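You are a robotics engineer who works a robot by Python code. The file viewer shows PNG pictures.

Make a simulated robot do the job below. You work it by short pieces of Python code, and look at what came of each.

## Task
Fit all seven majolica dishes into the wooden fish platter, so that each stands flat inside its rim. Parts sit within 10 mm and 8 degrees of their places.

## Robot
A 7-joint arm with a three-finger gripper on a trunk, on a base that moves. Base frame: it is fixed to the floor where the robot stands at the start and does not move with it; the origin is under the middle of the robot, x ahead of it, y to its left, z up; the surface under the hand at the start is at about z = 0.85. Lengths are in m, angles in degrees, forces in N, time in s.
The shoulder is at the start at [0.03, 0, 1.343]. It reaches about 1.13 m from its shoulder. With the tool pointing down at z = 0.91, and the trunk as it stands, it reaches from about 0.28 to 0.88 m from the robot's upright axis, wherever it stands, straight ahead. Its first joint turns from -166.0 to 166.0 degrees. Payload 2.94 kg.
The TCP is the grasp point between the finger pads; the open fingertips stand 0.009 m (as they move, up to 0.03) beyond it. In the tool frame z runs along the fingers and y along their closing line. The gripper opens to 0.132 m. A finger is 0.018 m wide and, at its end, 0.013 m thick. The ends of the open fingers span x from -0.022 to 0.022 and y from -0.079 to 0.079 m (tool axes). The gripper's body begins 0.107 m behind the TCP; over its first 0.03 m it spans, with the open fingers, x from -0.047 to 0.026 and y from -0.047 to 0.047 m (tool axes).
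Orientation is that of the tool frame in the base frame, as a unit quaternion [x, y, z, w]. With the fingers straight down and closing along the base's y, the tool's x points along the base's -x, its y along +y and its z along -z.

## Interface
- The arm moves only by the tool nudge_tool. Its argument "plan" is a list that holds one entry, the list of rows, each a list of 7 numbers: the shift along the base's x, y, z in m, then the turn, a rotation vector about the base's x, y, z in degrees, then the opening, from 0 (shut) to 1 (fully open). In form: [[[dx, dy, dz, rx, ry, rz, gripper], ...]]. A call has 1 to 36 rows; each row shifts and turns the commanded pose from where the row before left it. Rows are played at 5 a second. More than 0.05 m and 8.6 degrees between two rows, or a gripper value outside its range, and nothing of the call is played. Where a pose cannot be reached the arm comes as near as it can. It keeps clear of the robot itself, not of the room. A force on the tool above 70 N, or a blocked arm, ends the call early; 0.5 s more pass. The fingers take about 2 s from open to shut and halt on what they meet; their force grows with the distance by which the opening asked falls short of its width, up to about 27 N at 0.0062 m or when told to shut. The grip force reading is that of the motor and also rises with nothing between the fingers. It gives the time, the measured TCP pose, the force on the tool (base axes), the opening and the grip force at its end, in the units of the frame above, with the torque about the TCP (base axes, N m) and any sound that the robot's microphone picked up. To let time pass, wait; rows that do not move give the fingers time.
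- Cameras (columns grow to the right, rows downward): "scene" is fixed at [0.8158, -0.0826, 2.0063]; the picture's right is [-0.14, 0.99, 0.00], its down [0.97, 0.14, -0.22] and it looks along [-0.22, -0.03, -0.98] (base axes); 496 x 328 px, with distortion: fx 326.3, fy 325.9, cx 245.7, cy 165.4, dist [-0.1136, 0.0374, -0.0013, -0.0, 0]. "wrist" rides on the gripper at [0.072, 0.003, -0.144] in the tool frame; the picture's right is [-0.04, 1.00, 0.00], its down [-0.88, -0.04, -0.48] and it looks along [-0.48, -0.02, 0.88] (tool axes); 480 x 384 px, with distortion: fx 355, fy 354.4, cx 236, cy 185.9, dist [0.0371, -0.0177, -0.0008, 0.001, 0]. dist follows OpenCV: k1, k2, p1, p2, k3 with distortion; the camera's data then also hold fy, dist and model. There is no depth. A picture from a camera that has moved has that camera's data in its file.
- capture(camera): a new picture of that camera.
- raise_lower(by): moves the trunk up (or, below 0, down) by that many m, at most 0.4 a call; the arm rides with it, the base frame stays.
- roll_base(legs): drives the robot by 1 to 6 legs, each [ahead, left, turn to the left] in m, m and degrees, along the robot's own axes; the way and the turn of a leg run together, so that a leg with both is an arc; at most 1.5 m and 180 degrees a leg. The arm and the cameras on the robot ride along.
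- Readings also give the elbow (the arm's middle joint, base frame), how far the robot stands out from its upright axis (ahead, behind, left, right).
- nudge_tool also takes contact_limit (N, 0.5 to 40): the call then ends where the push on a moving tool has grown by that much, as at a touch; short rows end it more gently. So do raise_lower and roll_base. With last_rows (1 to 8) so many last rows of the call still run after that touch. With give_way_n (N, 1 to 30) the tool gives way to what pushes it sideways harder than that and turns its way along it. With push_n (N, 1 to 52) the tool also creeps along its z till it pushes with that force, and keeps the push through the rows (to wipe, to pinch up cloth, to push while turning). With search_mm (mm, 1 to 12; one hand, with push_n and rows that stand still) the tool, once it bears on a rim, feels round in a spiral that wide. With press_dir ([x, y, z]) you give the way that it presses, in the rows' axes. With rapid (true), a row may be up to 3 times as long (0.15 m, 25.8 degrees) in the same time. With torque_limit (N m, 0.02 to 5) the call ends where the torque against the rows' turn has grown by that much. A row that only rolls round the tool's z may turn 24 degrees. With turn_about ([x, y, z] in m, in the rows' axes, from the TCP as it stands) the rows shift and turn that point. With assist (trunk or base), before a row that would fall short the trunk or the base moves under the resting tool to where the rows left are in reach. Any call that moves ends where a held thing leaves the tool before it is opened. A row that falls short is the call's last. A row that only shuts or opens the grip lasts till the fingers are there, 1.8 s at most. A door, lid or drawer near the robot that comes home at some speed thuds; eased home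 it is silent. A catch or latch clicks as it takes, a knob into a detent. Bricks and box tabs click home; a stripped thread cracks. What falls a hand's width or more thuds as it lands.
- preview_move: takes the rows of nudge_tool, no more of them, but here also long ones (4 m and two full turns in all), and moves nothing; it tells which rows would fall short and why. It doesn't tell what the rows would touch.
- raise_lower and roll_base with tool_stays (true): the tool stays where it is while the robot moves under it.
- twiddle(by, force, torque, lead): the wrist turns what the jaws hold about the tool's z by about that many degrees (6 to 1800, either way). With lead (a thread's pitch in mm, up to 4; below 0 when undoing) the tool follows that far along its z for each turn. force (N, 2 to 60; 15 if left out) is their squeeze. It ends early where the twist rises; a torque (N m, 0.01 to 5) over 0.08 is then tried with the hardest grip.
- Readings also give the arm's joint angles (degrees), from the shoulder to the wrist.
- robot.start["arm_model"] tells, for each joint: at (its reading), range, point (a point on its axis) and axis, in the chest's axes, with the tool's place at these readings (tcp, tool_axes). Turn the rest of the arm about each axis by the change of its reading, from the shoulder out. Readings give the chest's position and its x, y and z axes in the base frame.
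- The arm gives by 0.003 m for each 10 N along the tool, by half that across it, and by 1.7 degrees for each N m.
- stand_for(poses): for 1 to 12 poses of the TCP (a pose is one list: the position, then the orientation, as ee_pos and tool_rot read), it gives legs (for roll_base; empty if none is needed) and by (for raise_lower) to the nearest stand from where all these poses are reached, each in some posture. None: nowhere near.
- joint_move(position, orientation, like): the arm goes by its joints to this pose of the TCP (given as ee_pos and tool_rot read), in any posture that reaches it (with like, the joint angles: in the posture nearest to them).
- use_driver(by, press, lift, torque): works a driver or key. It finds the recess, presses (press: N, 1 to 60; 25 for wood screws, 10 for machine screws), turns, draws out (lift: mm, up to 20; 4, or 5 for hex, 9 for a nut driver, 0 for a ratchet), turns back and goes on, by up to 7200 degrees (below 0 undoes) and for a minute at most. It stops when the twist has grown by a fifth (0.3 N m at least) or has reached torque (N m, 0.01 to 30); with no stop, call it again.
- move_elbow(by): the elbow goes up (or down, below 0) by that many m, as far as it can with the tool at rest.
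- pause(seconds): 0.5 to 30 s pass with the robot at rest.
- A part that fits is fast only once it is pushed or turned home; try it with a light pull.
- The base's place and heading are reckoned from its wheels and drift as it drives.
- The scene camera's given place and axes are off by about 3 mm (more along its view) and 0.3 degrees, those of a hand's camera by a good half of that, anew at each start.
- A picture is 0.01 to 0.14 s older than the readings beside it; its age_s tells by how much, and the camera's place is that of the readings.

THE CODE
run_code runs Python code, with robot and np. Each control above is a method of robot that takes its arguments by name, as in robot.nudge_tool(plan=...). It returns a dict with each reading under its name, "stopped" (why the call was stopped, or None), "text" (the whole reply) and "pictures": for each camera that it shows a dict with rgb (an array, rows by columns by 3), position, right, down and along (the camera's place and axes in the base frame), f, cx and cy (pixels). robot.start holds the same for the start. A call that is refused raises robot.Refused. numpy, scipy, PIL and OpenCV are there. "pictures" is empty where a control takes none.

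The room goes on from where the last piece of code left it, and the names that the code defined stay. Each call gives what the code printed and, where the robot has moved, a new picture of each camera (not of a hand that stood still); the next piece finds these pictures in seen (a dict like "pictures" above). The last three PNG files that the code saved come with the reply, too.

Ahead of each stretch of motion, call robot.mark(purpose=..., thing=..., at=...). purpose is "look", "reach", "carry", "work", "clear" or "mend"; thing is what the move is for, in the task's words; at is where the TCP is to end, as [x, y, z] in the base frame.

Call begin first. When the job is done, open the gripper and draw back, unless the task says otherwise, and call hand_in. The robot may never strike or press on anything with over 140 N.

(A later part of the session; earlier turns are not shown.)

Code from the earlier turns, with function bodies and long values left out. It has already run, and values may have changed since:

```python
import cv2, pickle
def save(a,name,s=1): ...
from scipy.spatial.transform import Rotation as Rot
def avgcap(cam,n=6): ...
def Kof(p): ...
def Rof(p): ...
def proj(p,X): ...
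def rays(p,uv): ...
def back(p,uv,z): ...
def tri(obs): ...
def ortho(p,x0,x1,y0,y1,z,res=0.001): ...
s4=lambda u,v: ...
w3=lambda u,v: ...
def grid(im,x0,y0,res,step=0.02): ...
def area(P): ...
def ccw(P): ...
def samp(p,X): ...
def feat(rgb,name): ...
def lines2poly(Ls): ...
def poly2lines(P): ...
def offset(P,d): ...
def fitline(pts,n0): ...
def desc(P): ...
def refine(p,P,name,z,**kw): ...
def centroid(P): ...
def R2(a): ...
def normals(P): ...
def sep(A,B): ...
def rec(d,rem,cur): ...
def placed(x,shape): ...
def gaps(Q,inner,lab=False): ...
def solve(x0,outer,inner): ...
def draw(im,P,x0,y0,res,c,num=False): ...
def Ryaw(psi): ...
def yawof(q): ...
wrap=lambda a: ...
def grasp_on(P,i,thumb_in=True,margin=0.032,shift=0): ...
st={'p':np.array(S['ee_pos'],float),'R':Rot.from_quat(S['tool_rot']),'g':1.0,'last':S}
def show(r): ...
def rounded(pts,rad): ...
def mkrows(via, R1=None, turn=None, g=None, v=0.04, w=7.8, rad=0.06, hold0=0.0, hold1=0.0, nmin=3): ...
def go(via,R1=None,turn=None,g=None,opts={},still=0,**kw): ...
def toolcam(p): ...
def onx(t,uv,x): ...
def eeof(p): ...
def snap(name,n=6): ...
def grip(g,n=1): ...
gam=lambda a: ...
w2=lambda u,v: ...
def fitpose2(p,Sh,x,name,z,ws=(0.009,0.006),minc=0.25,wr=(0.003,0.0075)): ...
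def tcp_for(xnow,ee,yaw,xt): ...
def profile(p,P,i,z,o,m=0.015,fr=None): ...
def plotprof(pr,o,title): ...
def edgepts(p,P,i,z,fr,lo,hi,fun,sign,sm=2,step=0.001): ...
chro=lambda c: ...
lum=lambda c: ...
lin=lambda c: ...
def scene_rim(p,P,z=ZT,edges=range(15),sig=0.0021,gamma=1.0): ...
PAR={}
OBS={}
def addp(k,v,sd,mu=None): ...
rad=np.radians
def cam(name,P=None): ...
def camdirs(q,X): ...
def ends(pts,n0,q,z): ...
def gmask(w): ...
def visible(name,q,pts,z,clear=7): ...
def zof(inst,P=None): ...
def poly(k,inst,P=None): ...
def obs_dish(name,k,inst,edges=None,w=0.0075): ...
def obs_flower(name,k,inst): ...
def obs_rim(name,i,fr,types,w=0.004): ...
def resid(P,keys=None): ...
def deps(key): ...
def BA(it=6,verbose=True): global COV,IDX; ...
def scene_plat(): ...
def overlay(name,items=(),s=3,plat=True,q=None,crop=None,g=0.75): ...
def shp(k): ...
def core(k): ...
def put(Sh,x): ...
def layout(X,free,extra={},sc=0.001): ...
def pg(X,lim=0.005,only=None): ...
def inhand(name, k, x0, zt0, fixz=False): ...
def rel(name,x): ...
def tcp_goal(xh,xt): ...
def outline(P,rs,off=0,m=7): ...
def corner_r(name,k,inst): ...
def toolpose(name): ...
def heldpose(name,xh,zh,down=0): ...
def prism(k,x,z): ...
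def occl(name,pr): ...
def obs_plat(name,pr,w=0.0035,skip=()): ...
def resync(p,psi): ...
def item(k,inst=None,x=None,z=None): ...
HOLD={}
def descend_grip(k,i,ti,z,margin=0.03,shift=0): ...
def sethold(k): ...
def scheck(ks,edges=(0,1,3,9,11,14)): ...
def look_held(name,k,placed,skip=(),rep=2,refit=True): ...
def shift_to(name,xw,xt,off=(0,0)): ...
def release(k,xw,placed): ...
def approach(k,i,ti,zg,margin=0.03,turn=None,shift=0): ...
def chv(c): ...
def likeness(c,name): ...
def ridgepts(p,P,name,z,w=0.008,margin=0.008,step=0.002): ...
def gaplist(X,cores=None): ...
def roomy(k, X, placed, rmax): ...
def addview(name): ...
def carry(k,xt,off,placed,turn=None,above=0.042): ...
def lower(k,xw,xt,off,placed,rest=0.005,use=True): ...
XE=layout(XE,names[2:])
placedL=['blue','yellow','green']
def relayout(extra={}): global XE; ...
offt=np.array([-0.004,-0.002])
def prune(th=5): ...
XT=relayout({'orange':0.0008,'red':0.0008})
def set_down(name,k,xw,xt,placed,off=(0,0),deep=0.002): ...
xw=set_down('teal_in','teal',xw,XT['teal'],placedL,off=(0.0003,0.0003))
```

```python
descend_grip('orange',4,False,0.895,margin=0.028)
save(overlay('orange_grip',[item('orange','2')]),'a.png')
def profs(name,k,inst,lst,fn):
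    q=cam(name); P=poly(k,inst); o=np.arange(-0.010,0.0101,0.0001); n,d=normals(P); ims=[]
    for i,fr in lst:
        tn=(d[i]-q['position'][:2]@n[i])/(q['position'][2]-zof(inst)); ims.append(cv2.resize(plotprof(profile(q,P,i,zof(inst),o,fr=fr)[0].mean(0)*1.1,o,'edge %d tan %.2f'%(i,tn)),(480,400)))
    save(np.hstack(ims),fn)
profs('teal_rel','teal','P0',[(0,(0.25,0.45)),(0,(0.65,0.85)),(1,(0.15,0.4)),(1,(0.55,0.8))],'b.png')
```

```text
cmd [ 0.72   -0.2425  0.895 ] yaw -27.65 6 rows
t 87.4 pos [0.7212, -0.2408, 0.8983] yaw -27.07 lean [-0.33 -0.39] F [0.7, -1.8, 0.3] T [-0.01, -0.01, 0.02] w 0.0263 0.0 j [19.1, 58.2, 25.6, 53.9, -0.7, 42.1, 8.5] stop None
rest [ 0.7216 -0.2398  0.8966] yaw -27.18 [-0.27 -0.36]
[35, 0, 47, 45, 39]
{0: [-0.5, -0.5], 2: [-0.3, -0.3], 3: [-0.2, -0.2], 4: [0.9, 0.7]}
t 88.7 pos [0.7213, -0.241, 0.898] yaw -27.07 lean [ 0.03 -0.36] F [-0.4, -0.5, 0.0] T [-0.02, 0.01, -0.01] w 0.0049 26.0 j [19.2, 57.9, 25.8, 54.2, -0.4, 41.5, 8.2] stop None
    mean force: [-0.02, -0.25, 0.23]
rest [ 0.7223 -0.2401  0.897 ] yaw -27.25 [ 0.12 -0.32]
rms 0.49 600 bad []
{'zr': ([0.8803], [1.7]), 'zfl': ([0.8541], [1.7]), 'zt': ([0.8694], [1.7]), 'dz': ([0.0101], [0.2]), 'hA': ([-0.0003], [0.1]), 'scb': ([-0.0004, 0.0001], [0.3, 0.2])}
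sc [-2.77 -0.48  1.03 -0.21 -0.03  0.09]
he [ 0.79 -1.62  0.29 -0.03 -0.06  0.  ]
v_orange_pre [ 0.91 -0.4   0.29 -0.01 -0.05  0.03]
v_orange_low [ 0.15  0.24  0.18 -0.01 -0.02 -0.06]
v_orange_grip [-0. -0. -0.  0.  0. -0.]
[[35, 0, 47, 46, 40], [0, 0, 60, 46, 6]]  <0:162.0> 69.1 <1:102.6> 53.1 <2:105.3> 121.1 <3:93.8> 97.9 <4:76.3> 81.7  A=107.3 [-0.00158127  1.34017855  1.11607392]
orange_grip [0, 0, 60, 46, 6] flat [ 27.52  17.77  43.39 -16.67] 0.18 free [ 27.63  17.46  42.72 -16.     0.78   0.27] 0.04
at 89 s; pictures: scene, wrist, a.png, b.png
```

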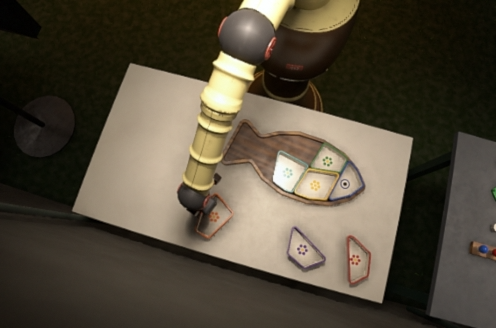

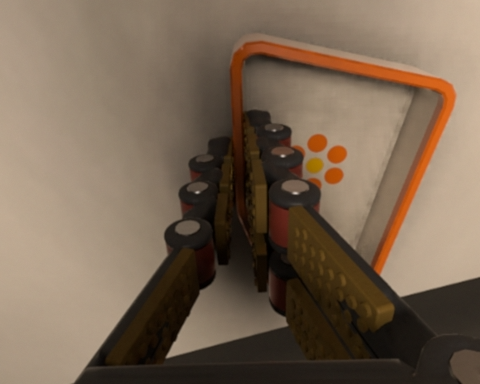

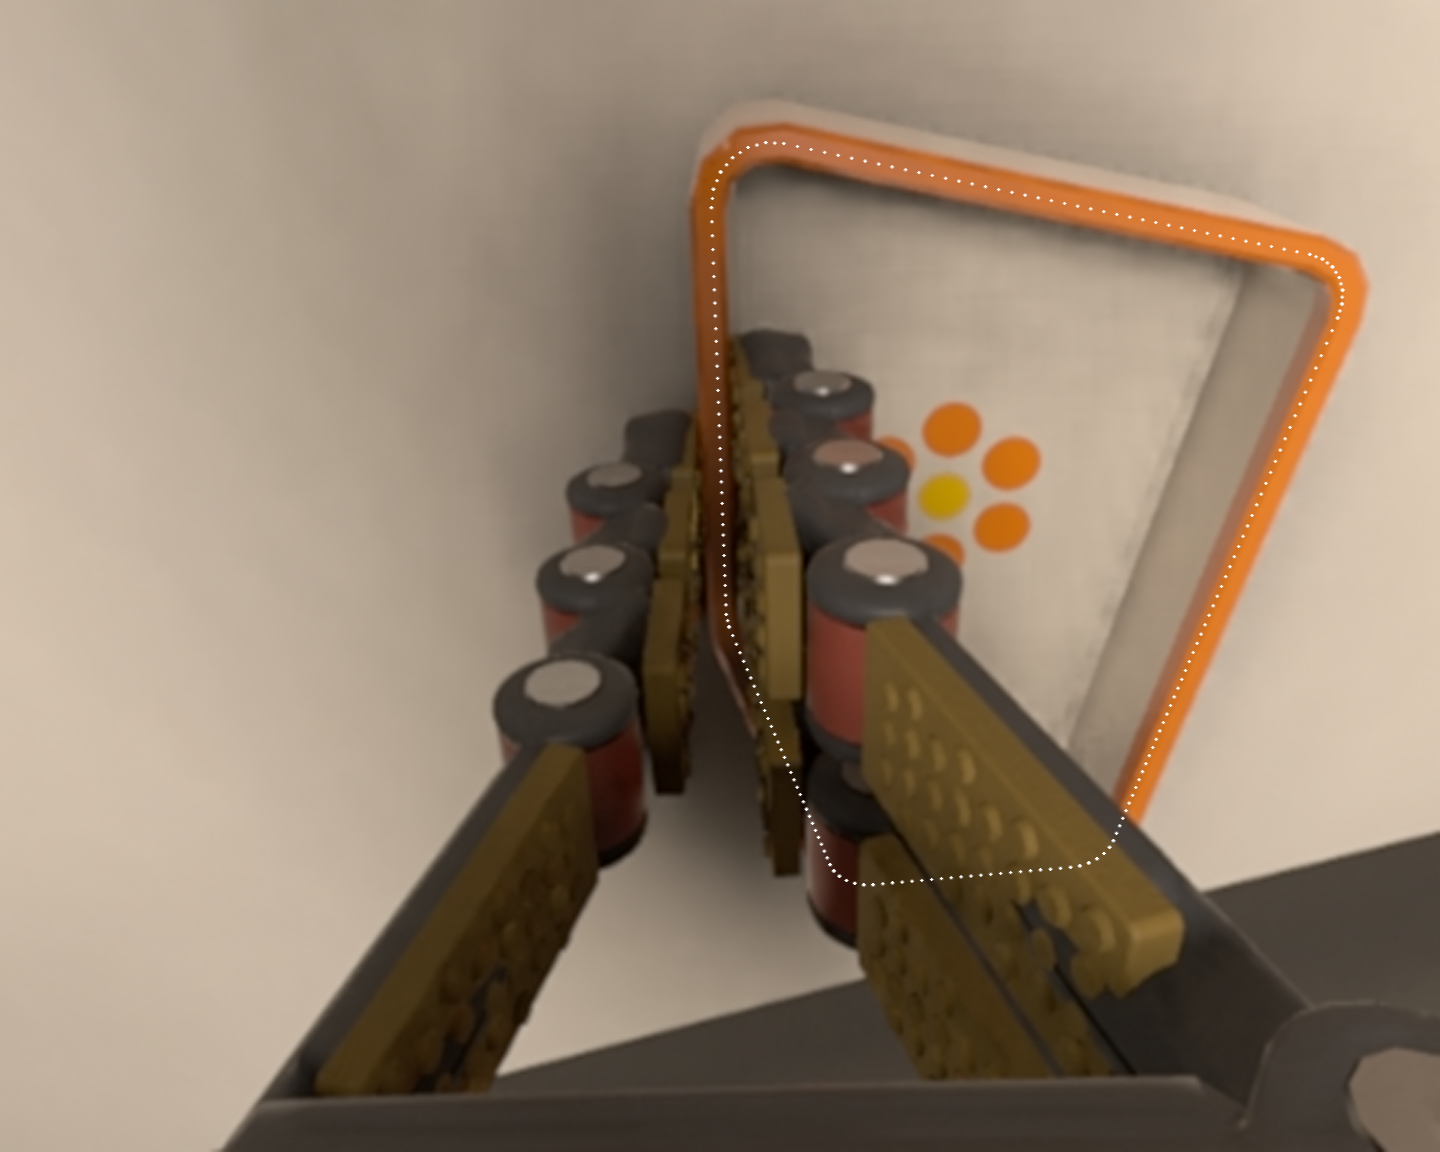

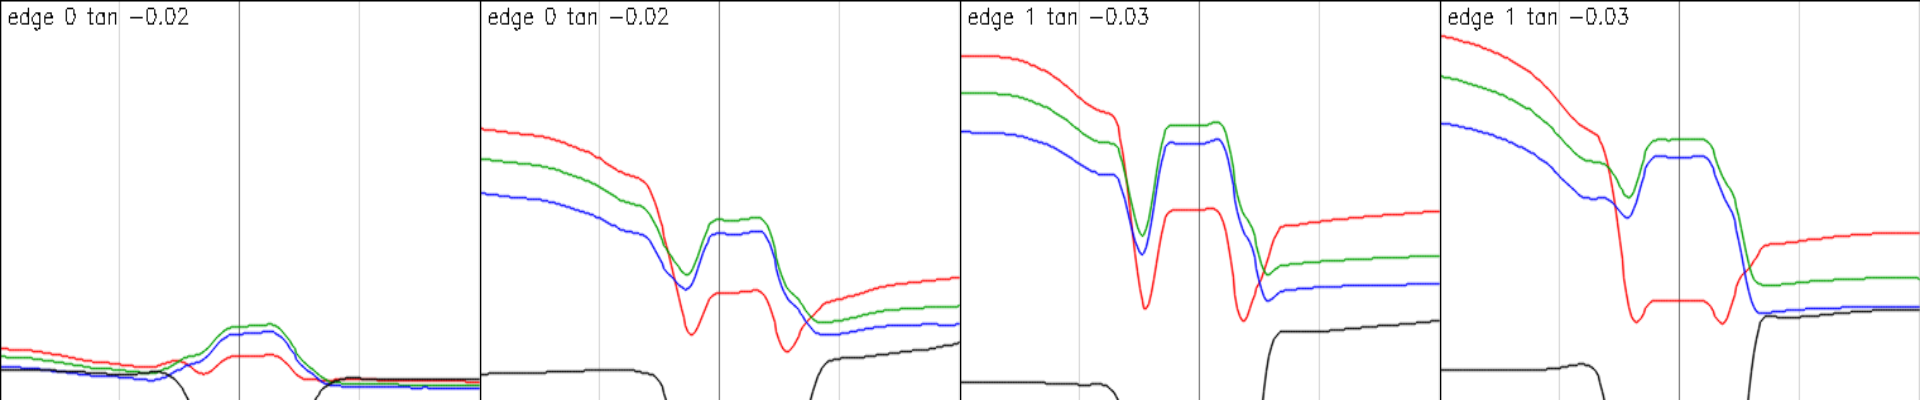

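```python
def obs_manual(name,k,inst,i,pts,sd=0.00015):
    q=cam(name); P=poly(k,inst); n,_=normals(P); a,b=P[i],P[(i+1)%len(P)]
    OBS[(name,k,inst,i)]=(camdirs(q,np.array([[*(a+(b-a)*f+n[i]*o),zof(inst)] for f,o in pts])),sd)
obs_manual('teal_rel','teal','P0',0,[(0.35,0.0007),(0.75,0.0009)]); obs_manual('teal_rel','teal','P0',1,[(0.27,-0.0001),(0.67,0.0001)]); BA(3,1)
XT=relayout({'red':0.0006}); pg(XE); pg(XT,only='orange')
offo=roomy('orange',XE,placedL,0.004)
dp=scheck(['teal','green'],edges=(0,1,11,12,14)); assert np.abs(dp).max()<1.5
xw=carry('orange',XE['orange'],offo,placedL)
```

```text
rms 0.48 600 bad []
{'zr': ([0.8803], [1.7]), 'zfl': ([0.8541], [1.7]), 'zt': ([0.8695], [1.7]), 'dz': ([0.0102], [0.2]), 'hA': ([-0.0003], [0.1]), 'scb': ([-0.0004, 0.0001], [0.3, 0.2])}
sc [-2.93 -0.4   1.15 -0.21 -0.04  0.09]
he [ 0.79 -1.64  0.3  -0.03 -0.07  0.01]
v_orange_grip [-0. -0. -0.  0.  0. -0.]
{('blue', 4): [1.1], ('blue', 5): [1.9, 2.3], ('blue', 6): [1.8, 2.4], ('blue', 7): [1.0, 1.1], ('blue', 8): [0.3, 0.6], ('yellow', 3): [1.8, 2.5], ('yellow', 4): [1.4, 1.7], ('orange', 9): [4.9], ('orange', 10): [1.5, 1.8], ('orange', 11): [3.5, 3.7], ('teal', 2): [0.6, 1.4], ('teal', 3): [-0.1, -0.0], ('red', 1): [2.6, 4.4], ('red', 2): [0.7], ('red', 11): [3.8], ('red', 12): [0.7, 2.6], ('green', 8): [0.3], ('green', 9): [2.1, 2.1], ('purple', 0): [1.0, 1.1], ('purple', 13): [1.0, 1.3], ('purple', 14): [0.9, 1.1], ('blue', 'yellow'): [0.1], ('blue', 'green'): [0.1], ('yellow', 'teal'): [0.3], ('yellow', 'green'): [0.1], ('orange', 'teal'): [2.6], ('orange', 'red'): [1.3], ('orange', 'green'): [1.4], ('teal', 'red'): [1.6], ('teal', 'green'): [2.4], ('red', 'purple'): [1.7], ('blue', 'green', 'e'): [0.2, 0.1], ('blue', 'yellow', 'e'): [0.2, 0.1], ('green', 'yellow', 'e'):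 [0.1, 0.4], ('green', 'orange', 'e'): [1.4, 1.4], ('yellow', 'teal', 'e'): [0.9, 0.3], ('teal', 'orange', 'e'): [2.6, 3.2], ('red', 'teal', 'e'): [1.6, 1.7], ('red', 'orange', 'e'): [1.3, 2.4], ('red', 'purple', 'e'): [1.7, 3.6]}
{('orange', 9): [4.6], ('orange', 10): [1.4, 1.7], ('orange', 11): [3.4, 3.7], ('orange', 'teal'): [2.8], ('orange', 'red'): [1.5], ('orange', 'green'): [1.1], ('green', 'orange', 'e'): [1.1, 1.1], ('teal', 'orange', 'e'): [2.8, 3.3], ('red', 'orange', 'e'): [1.5, 2.6]}
roomy [-0.  -1.7]
{('orange', 9): [5.6], ('orange', 10): [1.8, 2.1], ('orange', 11): [3.2, 3.5], ('orange', 12): [5.7], ('green', 'orange'): [2.9], ('teal', 'orange'): [2.0], ('green', 'orange', 'e'): [2.9, 2.9], ('teal', 'orange', 'e'): [2.0, 2.6]}
platter [-0.1, -0.1, 0.0, 0.0, -0.1]
teal [ 0.3 -0.5  0. ] 0.1; green [-0.1 -0.4  0.2] 0.6; 
[0.42779277 0.08498925] -100.84907329217118 0.9071701806810988
cmd [0.4278 0.0833 0.9492] yaw -100.85 17 rows
t 93.2 pos [0.4288, 0.0837, 0.9511] yaw -100.55 lean [-0.57 -0.03] F [0.3, 0.2, -2.5] T [0.04, 0.1, -0.01] w 0.0049 25.8 j [-11.7, 15.7, 49.5, 103.2, 0.4, 11.8, 111.8] stop None
rest [0.4281 0.0857 0.9489] yaw -100.57 [-0.5   0.01]
orange_hi [0, 0, 60, 21, 6] flat [ 27.68  17.13  42.85 -16.67] 0.11 free [ 27.84  17.17  42.98 -16.81  -0.05   0.31] 0.11
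rms 0.49 616 bad []
{'zr': ([0.8803], [1.7]), 'zfl': ([0.8541], [1.7]), 'zt': ([0.8695], [1.7]), 'dz': ([0.0103], [0.2]), 'hA': ([-0.0003], [0.1]), 'scb': ([-0.0003, 0.0001], [0.3, 0.2])}
sc [-3.02 -0.7   1.47 -0.2  -0.05  0.08]
he [ 0.7  -1.72  0.33 -0.03 -0.08 -0.01]
v_orange_hi [-0.48 -1.1  -0.15 -0.09  0.01  0.03]
{'blue': [0, 0, 0, 0, 0], 'yellow': [0, 0, 0, 12, 1], 'green': [0, 0, 25, 5], 'teal': [0, 28, 0, 0, 5], 'plat': {0: [8], 1: [31, 24], 10: [31], 13: [3, 9]}} held at [-7.30254e+01  4.66900e-01  5.90000e-02] above by 0.0413
{('orange', 9): [4.6], ('orange', 10): [1.1, 1.7], ('orange', 11): [3.1, 3.7], ('orange', 12): [6.2], ('green', 'orange'): [1.8], ('teal', 'orange'): [2.9], ('green', 'orange', 'e'): [2.2, 1.8], ('teal', 'orange', 'e'): [2.9, 2.9]}
at 93 s; pictures: scene, wrist, a.png
```

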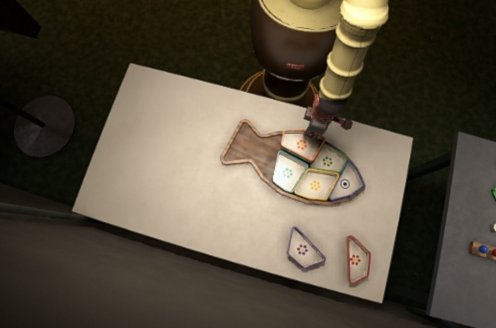

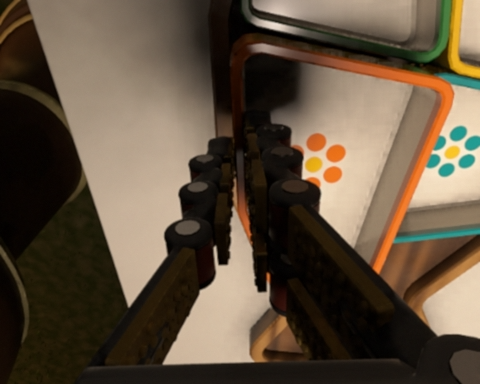

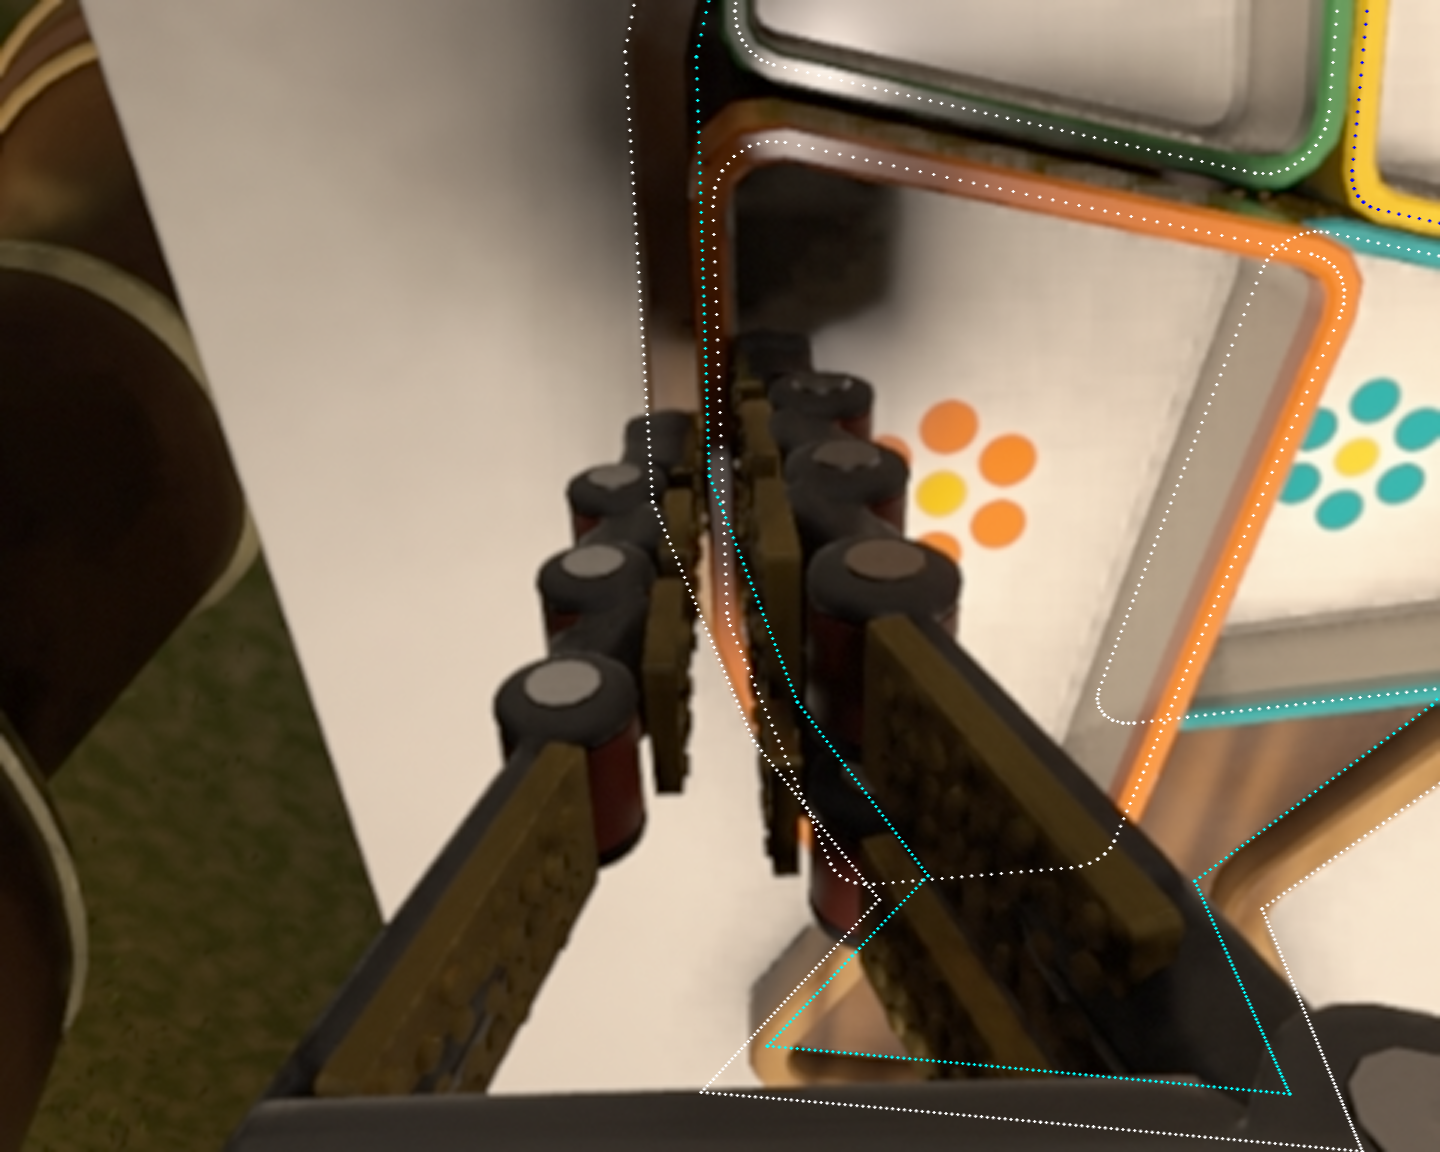

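```python
HOLD['orange']=(np.array([rad(27.68),0.01713,0.04275]),HOLD['orange'][1])
xw=heldpose('orange_hi',*HOLD['orange'])[0]; pg({**{j:PAR['po_'+j+'P0'] for j in placedL},'orange':xw},only='orange')
xw=lower('orange',xw,xw+[rad(-0.3),0,0],(0.0014,-0.0013),placedL,rest=0.006)
XT=relayout({'red':0.001}); pg(XT,only='orange'); shift_to('orange_in',xw,XT['orange'])
```

```text
{('orange', 9): [3.7], ('orange', 10): [0.2, 1.0], ('orange', 11): [2.7, 3.4], ('green', 'orange'): [1.3], ('teal', 'orange'): [3.5], ('green', 'orange', 'e'): [1.9, 1.3], ('teal', 'orange', 'e'): [3.8, 3.5]}
shift [ 1.5 -1.1] -0.3
cmd [0.4293 0.0822 0.9133] yaw -101.15 10 rows
t 96.2 pos [0.4295, 0.0829, 0.9171] yaw -100.46 lean [-0.57 -0.03] F [0.4, -0.1, -1.6] T [0.06, 0.1, 0.02] w 0.0049 26.2 j [-11.6, 20.3, 51.2, 100.0, 0.2, 8.8, 111.9] stop None
rest [0.4289 0.0843 0.9153] yaw -100.51 [-0.42 -0.1 ]
orange_in [0, 0, 60, 46, 3] flat [ 27.54  15.13  43.38 -16.67] 0.08 free [ 27.45  15.23  43.53 -16.86  -0.18  -0.25] 0.06
rms 0.49 626 bad []
{'zr': ([0.8803], [1.7]), 'zfl': ([0.8542], [1.7]), 'zt': ([0.8695], [1.7]), 'dz': ([0.0103], [0.2]), 'hA': ([-0.0003], [0.1]), 'scb': ([-0.0003, 0.0001], [0.3, 0.2])}
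sc [-3.12 -0.84  1.48 -0.19 -0.06  0.09]
he [ 0.7  -1.62  0.32 -0.02 -0.08 -0.  ]
v_orange_in [ 0.41  0.18 -0.64  0.07  0.02 -0.03]
{'blue': [0, 0, 0, 0, 0], 'yellow': [0, 0, 0, 0, 0], 'green': [0, 0, 0, 0], 'teal': [0, 26, 0, 0, 0], 'plat': {1: [21, 11], 10: [24], 11: [0, 12]}} held at [-7.28637e+01  4.68000e-01  6.01000e-02] above by 0.007
{('orange', 9): [5.0], ('orange', 10): [1.8, 2.6], ('orange', 11): [4.4, 5.0], ('orange', 12): [7.7], ('green', 'orange'): [0.3], ('teal', 'orange'): [2.1], ('green', 'orange', 'e'): [0.9, 0.3], ('teal', 'orange', 'e'): [2.4, 2.1]}
{('orange', 9): [4.5], ('orange', 10): [1.3, 1.7], ('orange', 11): [3.5, 3.7], ('orange', 'teal'): [2.9], ('orange', 'red'): [1.6], ('orange', 'green'): [0.8], ('green', 'orange', 'e'): [1.0, 0.8], ('teal', 'orange', 'e'): [2.9, 3.3], ('red', 'orange', 'e'): [1.6, 2.7]}
shift [-0.7  0.3] -0.37
at 96 s; pictures: scene, wrist, a.png
```

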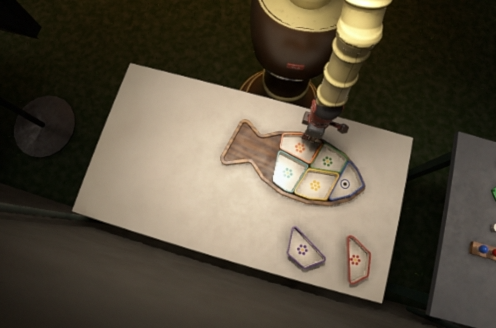

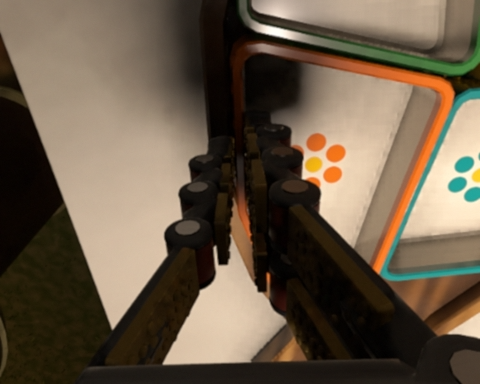

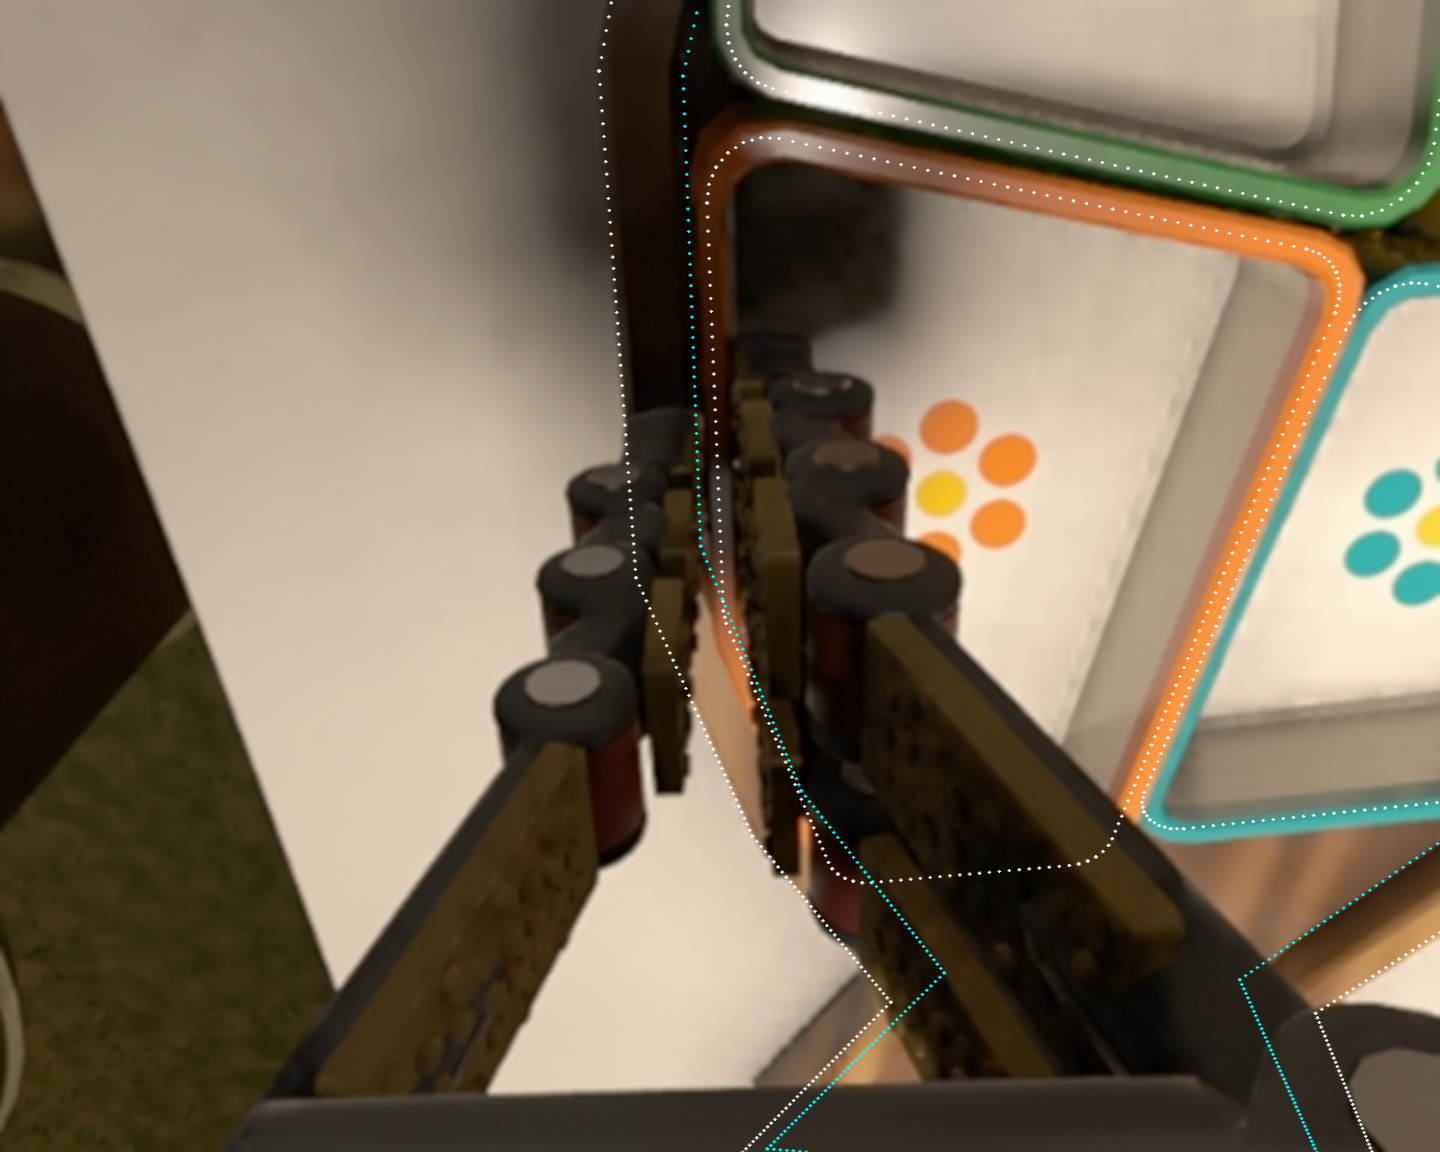

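```python
HOLD['orange']=(np.array([rad(27.6),0.0177,0.0431]),HOLD['orange'][1]); xw=heldpose('orange_in',*HOLD['orange'])[0]
xw=set_down('orange_in','orange',xw,xw,placedL,off=(0.0002,0.0006),deep=0.0017)
```

```text
shift [0.2 0.6] 0.0
cmd [0.4295 0.0828 0.9046] yaw -101.15 7 rows
t 97.8 pos [0.4288, 0.0838, 0.9086] yaw -100.39 lean [-0.18 -0.15] F [0.6, 0.9, 0.1] T [0.02, -0.03, 0.06] w 0.0049 26.5 j [-11.8, 21.2, 51.6, 99.3, -0.6, 7.9, 112.8] stop None
    mean force: [-0.58, 0.1, -0.18]
rest [0.4301 0.0851 0.9063] yaw -100.58 [-0.19 -0.11]
orange_set [0, 0, 60, 41, 3] flat [ 27.44  16.65  43.65 -16.67] 0.33 free [ 26.47  16.85  42.67 -15.81   0.52  -1.92] 0.2
rms 0.5 638 bad []
{'zr': ([0.8803], [1.7]), 'zfl': ([0.8542], [1.7]), 'zt': ([0.8695], [1.7]), 'dz': ([0.0104], [0.2]), 'hA': ([-0.0003], [0.1]), 'scb': ([-0.0002, 0.0001], [0.3, 0.2])}
sc [-3.27 -0.91  1.67 -0.19 -0.07  0.08]
he [ 0.55 -1.62  0.33 -0.01 -0.06  0.01]
v_orange_set [-0.82 -0.99 -0.65 -0.01  0.05  0.06]
{'blue': [0, 0, 0, 0, 0], 'yellow': [0, 0, 0, 0, 0], 'green': [0, 0, 23, 0], 'teal': [56, 23, 0, 0, 0], 'plat': {1: [18, 2], 10: [23], 11: [0, 11]}} held at [-7.29327e+01  4.68300e-01  5.88000e-02] above by -0.0018
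{('orange', 9): [5.9], ('orange', 10): [2.3, 3.1], ('orange', 11): [4.4, 5.0], ('orange', 12): [7.5], ('green', 'orange'): [1.6], ('teal', 'orange'): [1.6], ('green', 'orange', 'e'): [2.2, 1.6], ('teal', 'orange', 'e'): [1.7, 1.6]}
at 98 s; pictures: scene, wrist, a.png
```

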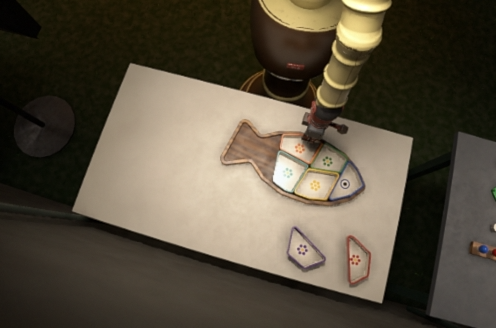

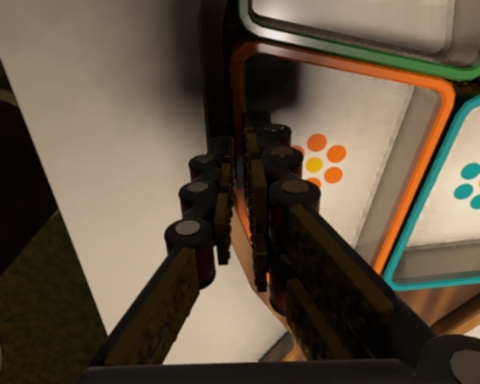

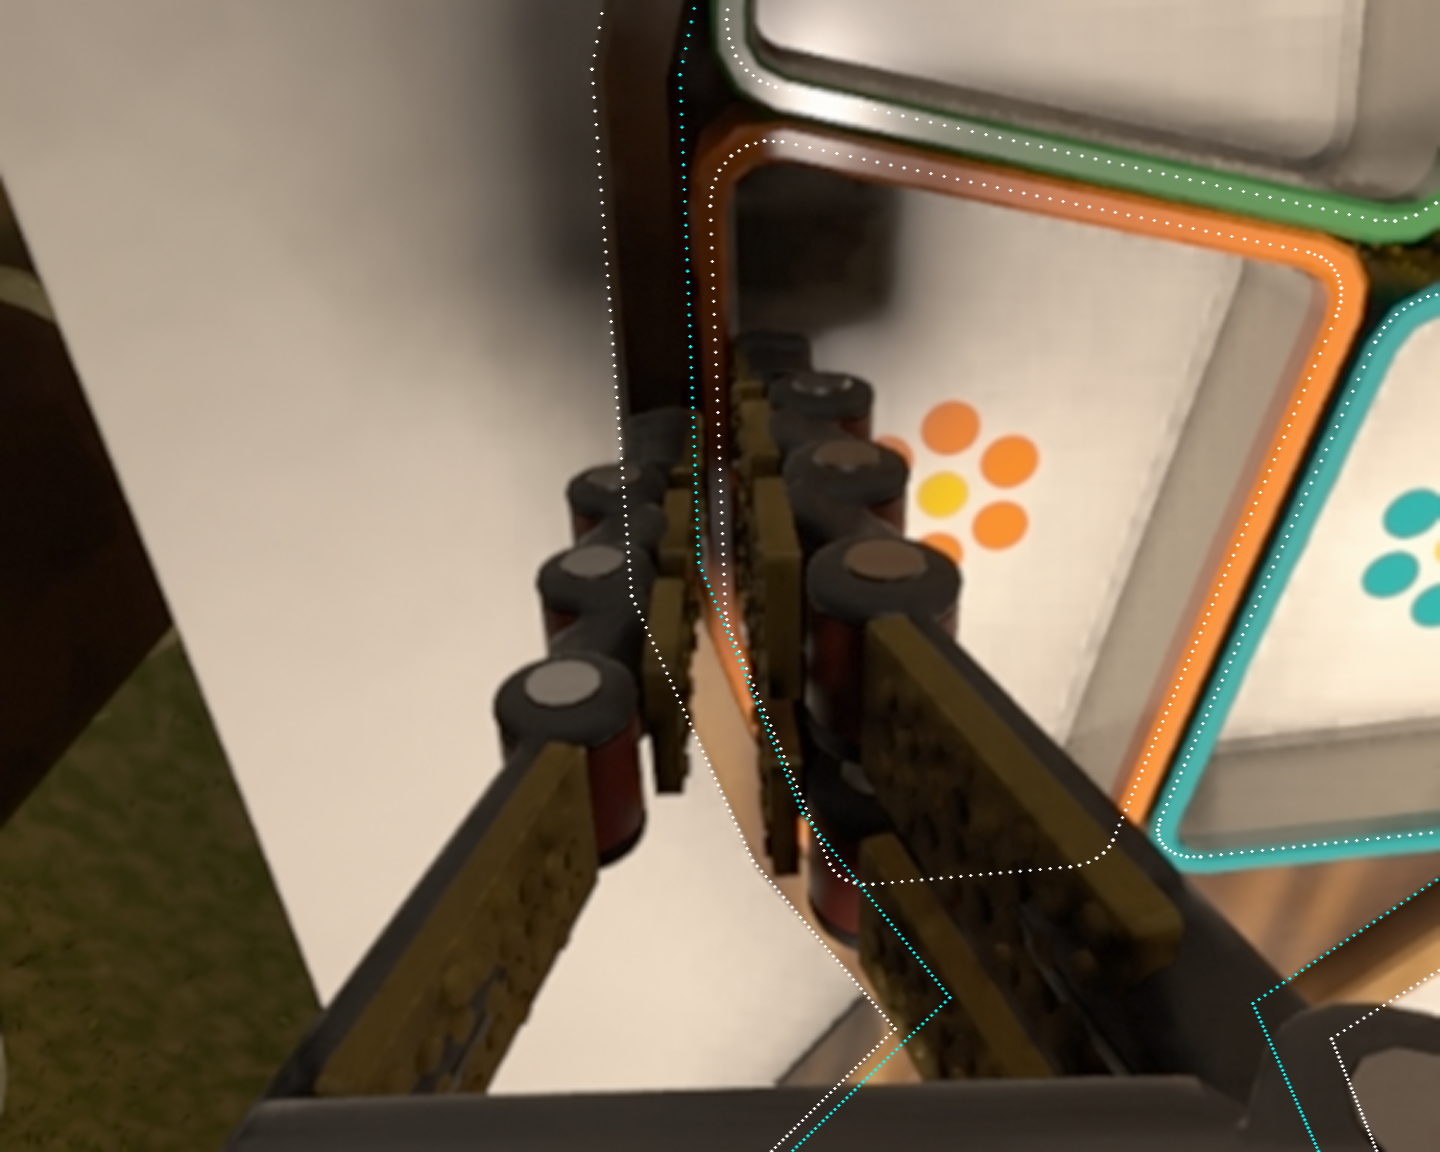

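```python
release('orange',xw,placedL); placedL.append('orange'); prune()
approach('purple',2,False,0.895)
scheck(['green','red'],edges=(0,1,13,14))
```

```text
t 98.7 pos [0.4296, 0.083, 0.9077] yaw -100.87 lean [-0.26 -0.22] F [0.2, 0.2, 0.6] T [-0.01, -0.01, 0.01] w 0.0259 0.0 j [-11.8, 21.3, 51.6, 99.2, -0.9, 8.0, 113.7] stop None
    mean force: [-0.19, 0.31, -0.12]
rest [0.43   0.0855 0.9061] yaw -101.03 [-0.23 -0.25]
rms 0.54 660 bad []
{'zr': ([0.8804], [1.7]), 'zfl': ([0.8542], [1.7]), 'zt': ([0.8694], [1.7]), 'dz': ([0.0103], [0.2]), 'hA': ([-0.0003], [0.1]), 'scb': ([-0.0003, 0.0001], [0.3, 0.2])}
sc [-3.44 -1.02  1.72 -0.19 -0.08  0.08]
he [ 0.39 -1.59  0.36 -0.   -0.04  0.02]
v_orange_rel [-0.42 -1.25 -0.66  0.03  0.03  0.  ]
{'blue': [0, 0, 0, 0, 0], 'yellow': [0, 0, 0, 0, 0], 'green': [0, 0, 25, 0], 'teal': [52, 21, 0, 0, 0], 'orange': [27, 0, 49, 31, 18], 'plat': {1: [14, 0], 10: [23], 11: [0, 31], 12: [0, 22]}} [-0.39146534  0.08163932  0.68461729]
{('orange', 10): [3.0, 3.4], ('orange', 11): [4.3, 4.9], ('green', 'orange'): [0.2], ('teal', 'orange'): [1.6], ('green', 'orange', 'e'): [0.2, 0.8], ('teal', 'orange', 'e'): [1.6, 2.9]}
dropped []
[0.79911072 0.13358949] -128.65802243933956 0.0
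cmd [0.7991 0.1336 0.95  ] yaw -128.66 14 rows
t 101.9 pos [0.7983, 0.1369, 0.952] yaw -128.05 lean [-0.51  0.01] F [0.3, -0.7, 0.1] T [0.01, -0.04, -0.03] w 0.0259 0.0 j [-9.9, 61.3, 20.0, 46.6, 0.2, 52.2, 137.9] stop None
rest [0.8002 0.138  0.9501] yaw -128.24 [-0.44 -0.  ]
rms 0.54 666 bad []
{'zr': ([0.8804], [1.7]), 'zfl': ([0.8542], [1.7]), 'zt': ([0.8695], [1.7]), 'dz': ([0.0103], [0.2]), 'hA': ([-0.0003], [0.1]), 'scb': ([-0.0003, 0.0001], [0.3, 0.2])}
sc [-3.   -0.69  1.19 -0.2  -0.05  0.08]
he [ 0.4  -1.62  0.31 -0.01 -0.03  0.02]
v_purple_pre [ 0.41  0.25  0.23  0.   -0.02  0.02]
[37, 23, 53, 0]  <0:119.0> 73.2 <1:120.6> 83.6 <2:65.3> 166.2 <3:55.0> 102.0  A=95.7
platter [0.0, 0.0, 0.0, 0.0]
green [-0.   0.4 -0.3] 0.3; red [-0.3 -0.2 -0.3] 0.5;
at 102 s; pictures: scene, wrist, b.png, a.png
```

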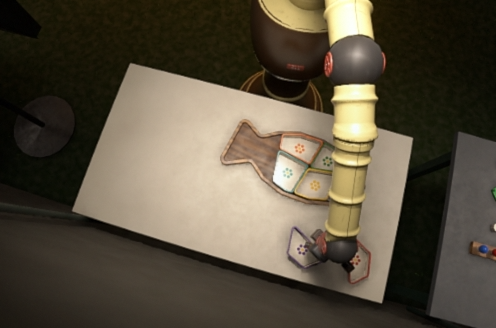

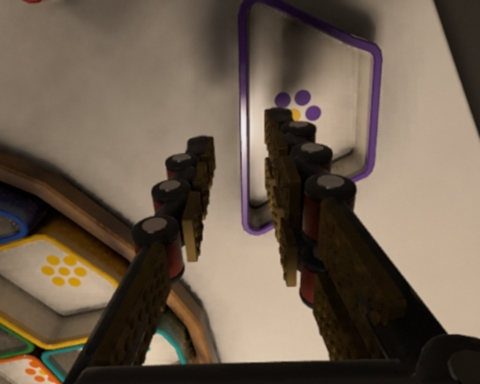

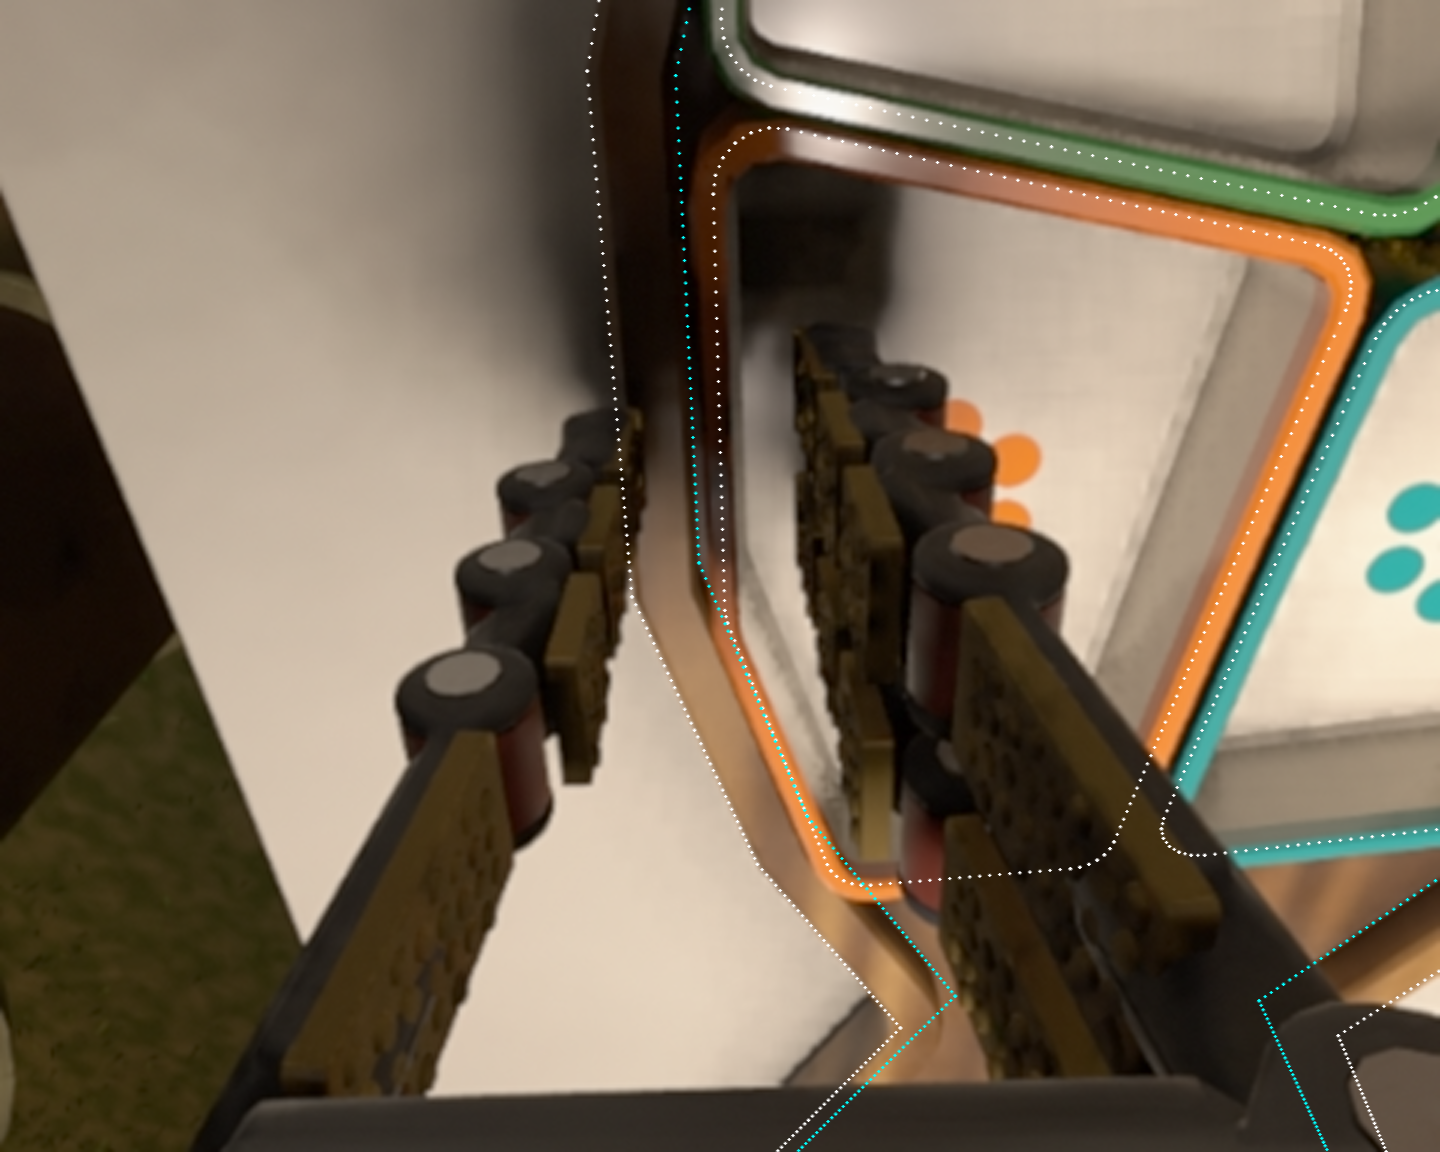

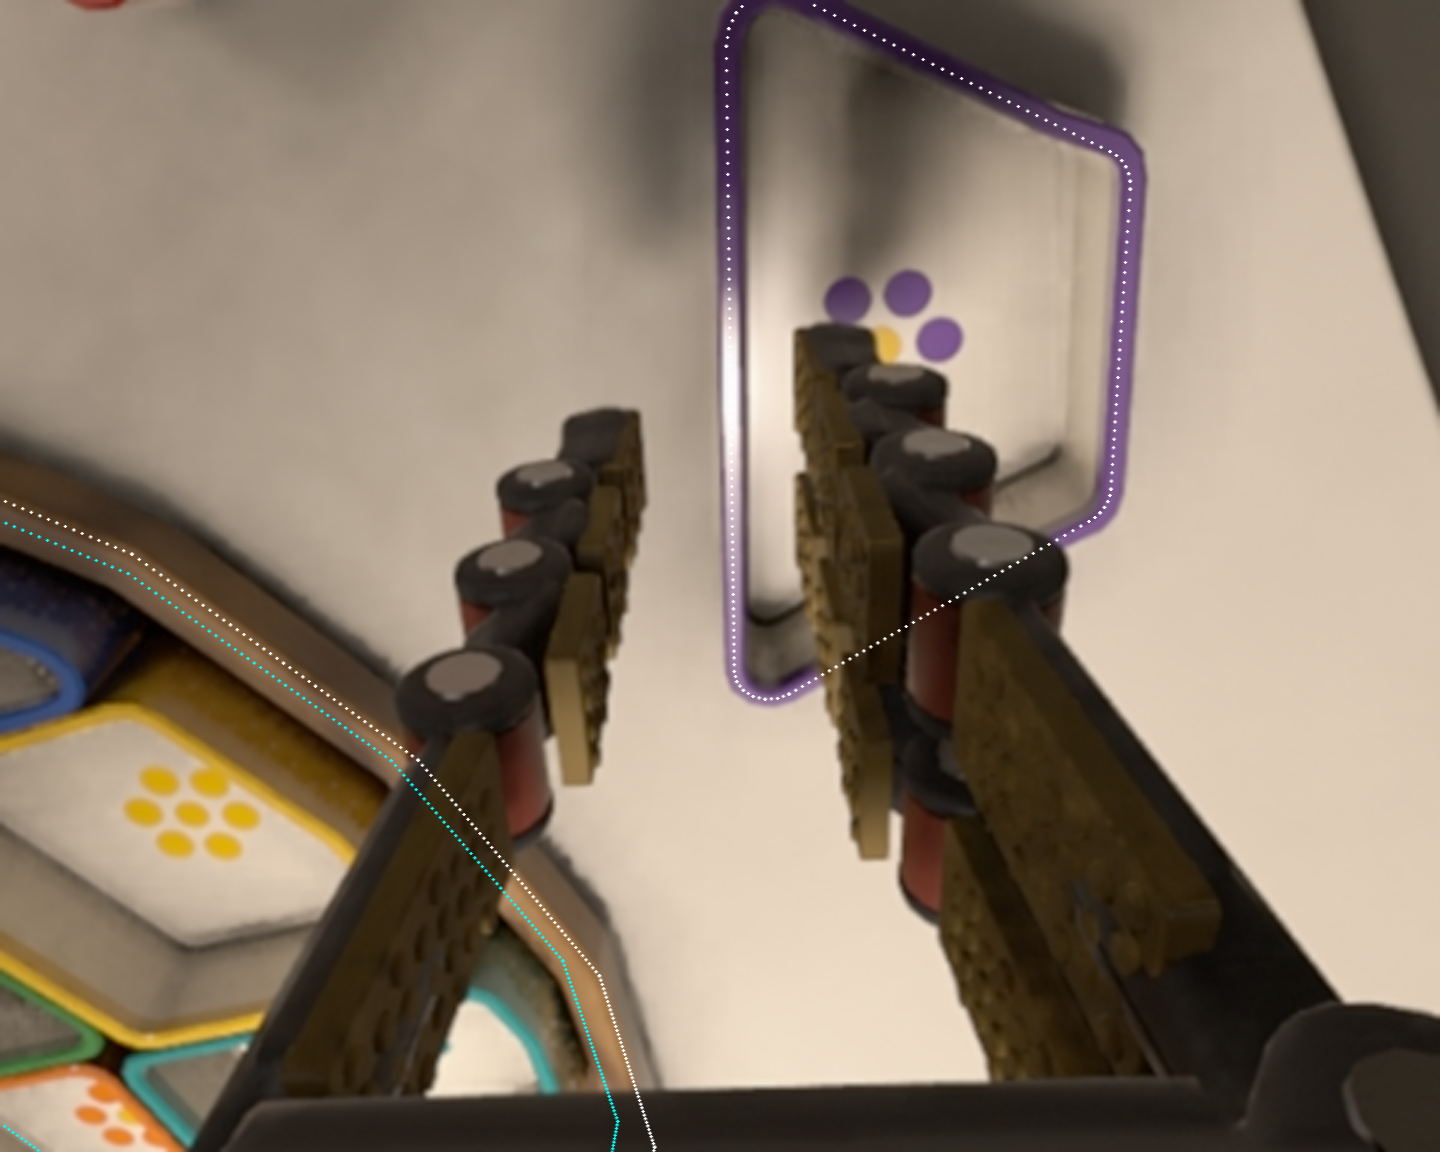

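```python
def obs_px(name,k,inst,i,px,sd=0.0002):
    q=cam(name); OBS[(name,k,inst,i)]=(camdirs(q,back(q,[w3(*u) for u in px],0.88)),sd)
obs_px('orange_rel','orange','P0',3,[(820,148),(1250,233)]); obs_px('orange_rel','orange','P0',1,[(875,886),(890,885)],0.0005)
obs_px('purple_pre','purple','0',3,[(805,686),(1075,532)],0.0005)
descend_grip('purple',2,False,0.895)
save(overlay('purple_grip',[item('purple','2')]),'a.png')
XT=relayout({'red':0.0006}); pg(XE)
```

```text
cmd [0.7985 0.1303 0.895 ] yaw -129.32 6 rows
t 103.3 pos [0.8002, 0.1316, 0.8967] yaw -128.67 lean [-0.51  0.01] F [0.6, -0.3, 0.3] T [0.01, -0.01, 0.04] w 0.0259 0.1 j [-9.7, 67.3, 19.5, 43.1, 0.1, 50.3, 138.2] stop None
rest [0.7999 0.1327 0.8947] yaw -128.71 [-0.53 -0.1 ]
[37, 26, 57, 4]
{0: [-1.1, -0.9], 1: [-2.4, -2.5], 2: [0.4, 0.5]}
t 104.7 pos [0.7998, 0.1314, 0.8966] yaw -129.07 lean [-0.57 -0.14] F [-0.2, -0.2, 0.0] T [-0.1, 0.07, -0.08] w 0.005 25.7 j [-9.7, 67.3, 19.5, 43.1, 0.1, 50.3, 138.7] stop None
    mean force: [-0.15, -0.14, 0.31]
rest [0.8003 0.1331 0.8943] yaw -129.31 [-0.51 -0.03]
rms 0.58 684 bad [(('purple_grip', 'purple', '2', 2), [0.1, -0.6])]
{'zr': ([0.8805], [1.7]), 'zfl': ([0.8543], [1.7]), 'zt': ([0.8695], [1.7]), 'dz': ([0.0103], [0.2]), 'hA': ([-0.0003], [0.1]), 'scb': ([-0.0004, 0.0001], [0.3, 0.2])}
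sc [-2.82 -0.27  0.65 -0.22 -0.03  0.09]
he [ 0.47 -1.63  0.24 -0.02 -0.03  0.02]
v_purple_pre [-0.01 -0.22 -0.34  0.01 -0.01  0.02]
v_purple_low [ 1.25  0.86  0.02  0.03 -0.04  0.02]
v_purple_grip [ 0.    0.    0.69 -0.04  0.01  0.  ]
[[36, 30, 59, 3], [36, 28, 18, 13]]  <0:119.3> 72.7 <1:120.4> 83.3 <2:65.4> 165.6 <3:54.9> 101.6  A=94.9 [-0.06135378 -0.05769336 -1.06336535]
purple_grip [37, 29, 17, 13] flat [129.3    1.94  34.54 -14.58] 0.24 free [129.35   2.05  34.64 -15.02   0.35   0.43] 0.22
{('blue', 4): [1.2], ('blue', 5): [1.8, 2.3], ('blue', 6): [1.8, 2.4], ('blue', 7): [0.8, 1.0], ('blue', 8): [0.3, 0.6], ('yellow', 3): [1.8, 2.5], ('yellow', 4): [1.4, 1.6], ('orange', 10): [3.0, 3.3], ('orange', 11): [4.4, 4.7], ('teal', 2): [0.5, 1.4], ('teal', 3): [-0.1, -0.1], ('red', 1): [2.3, 4.6], ('red', 2): [0.8], ('red', 11): [3.6], ('red', 12): [0.8, 2.5], ('green', 8): [0.2], ('green', 9): [2.1, 2.2], ('purple', 0): [1.2, 1.6], ('purple', 13): [1.2, 1.9], ('purple', 14): [1.4, 1.4], ('blue', 'yellow'): [0.1], ('blue', 'green'): [-0.2], ('yellow', 'teal'): [0.4], ('yellow', 'green'): [0.2], ('orange', 'teal'): [1.8], ('orange', 'red'): [1.5], ('orange', 'green'): [1.3], ('teal', 'red'): [1.7], ('teal', 'green'): [3.0], ('red', 'purple'): [3.1], ('blue', 'green', 'e'): [-0.2, -0.2], ('blue', 'yellow', 'e'): [0.2, 0.1], ('green', 'yellow', 'e'): [0.2, 0.3], ('green', 'orange', 'e'): [1.5, 1.3], ('yellow', 'teal', 'e'): [1.2, 0.4], ('teal', 'orange', 'e'): [1.8, 2.6], ('red', 'teal', 'e'): [1.7, 1.7], ('red', 'orange', 'e'): [1.5, 3.1], ('red', 'purple', 'e'): [3.1, 4.2]}
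at 105 s; pictures: scene, wrist, a.png
```

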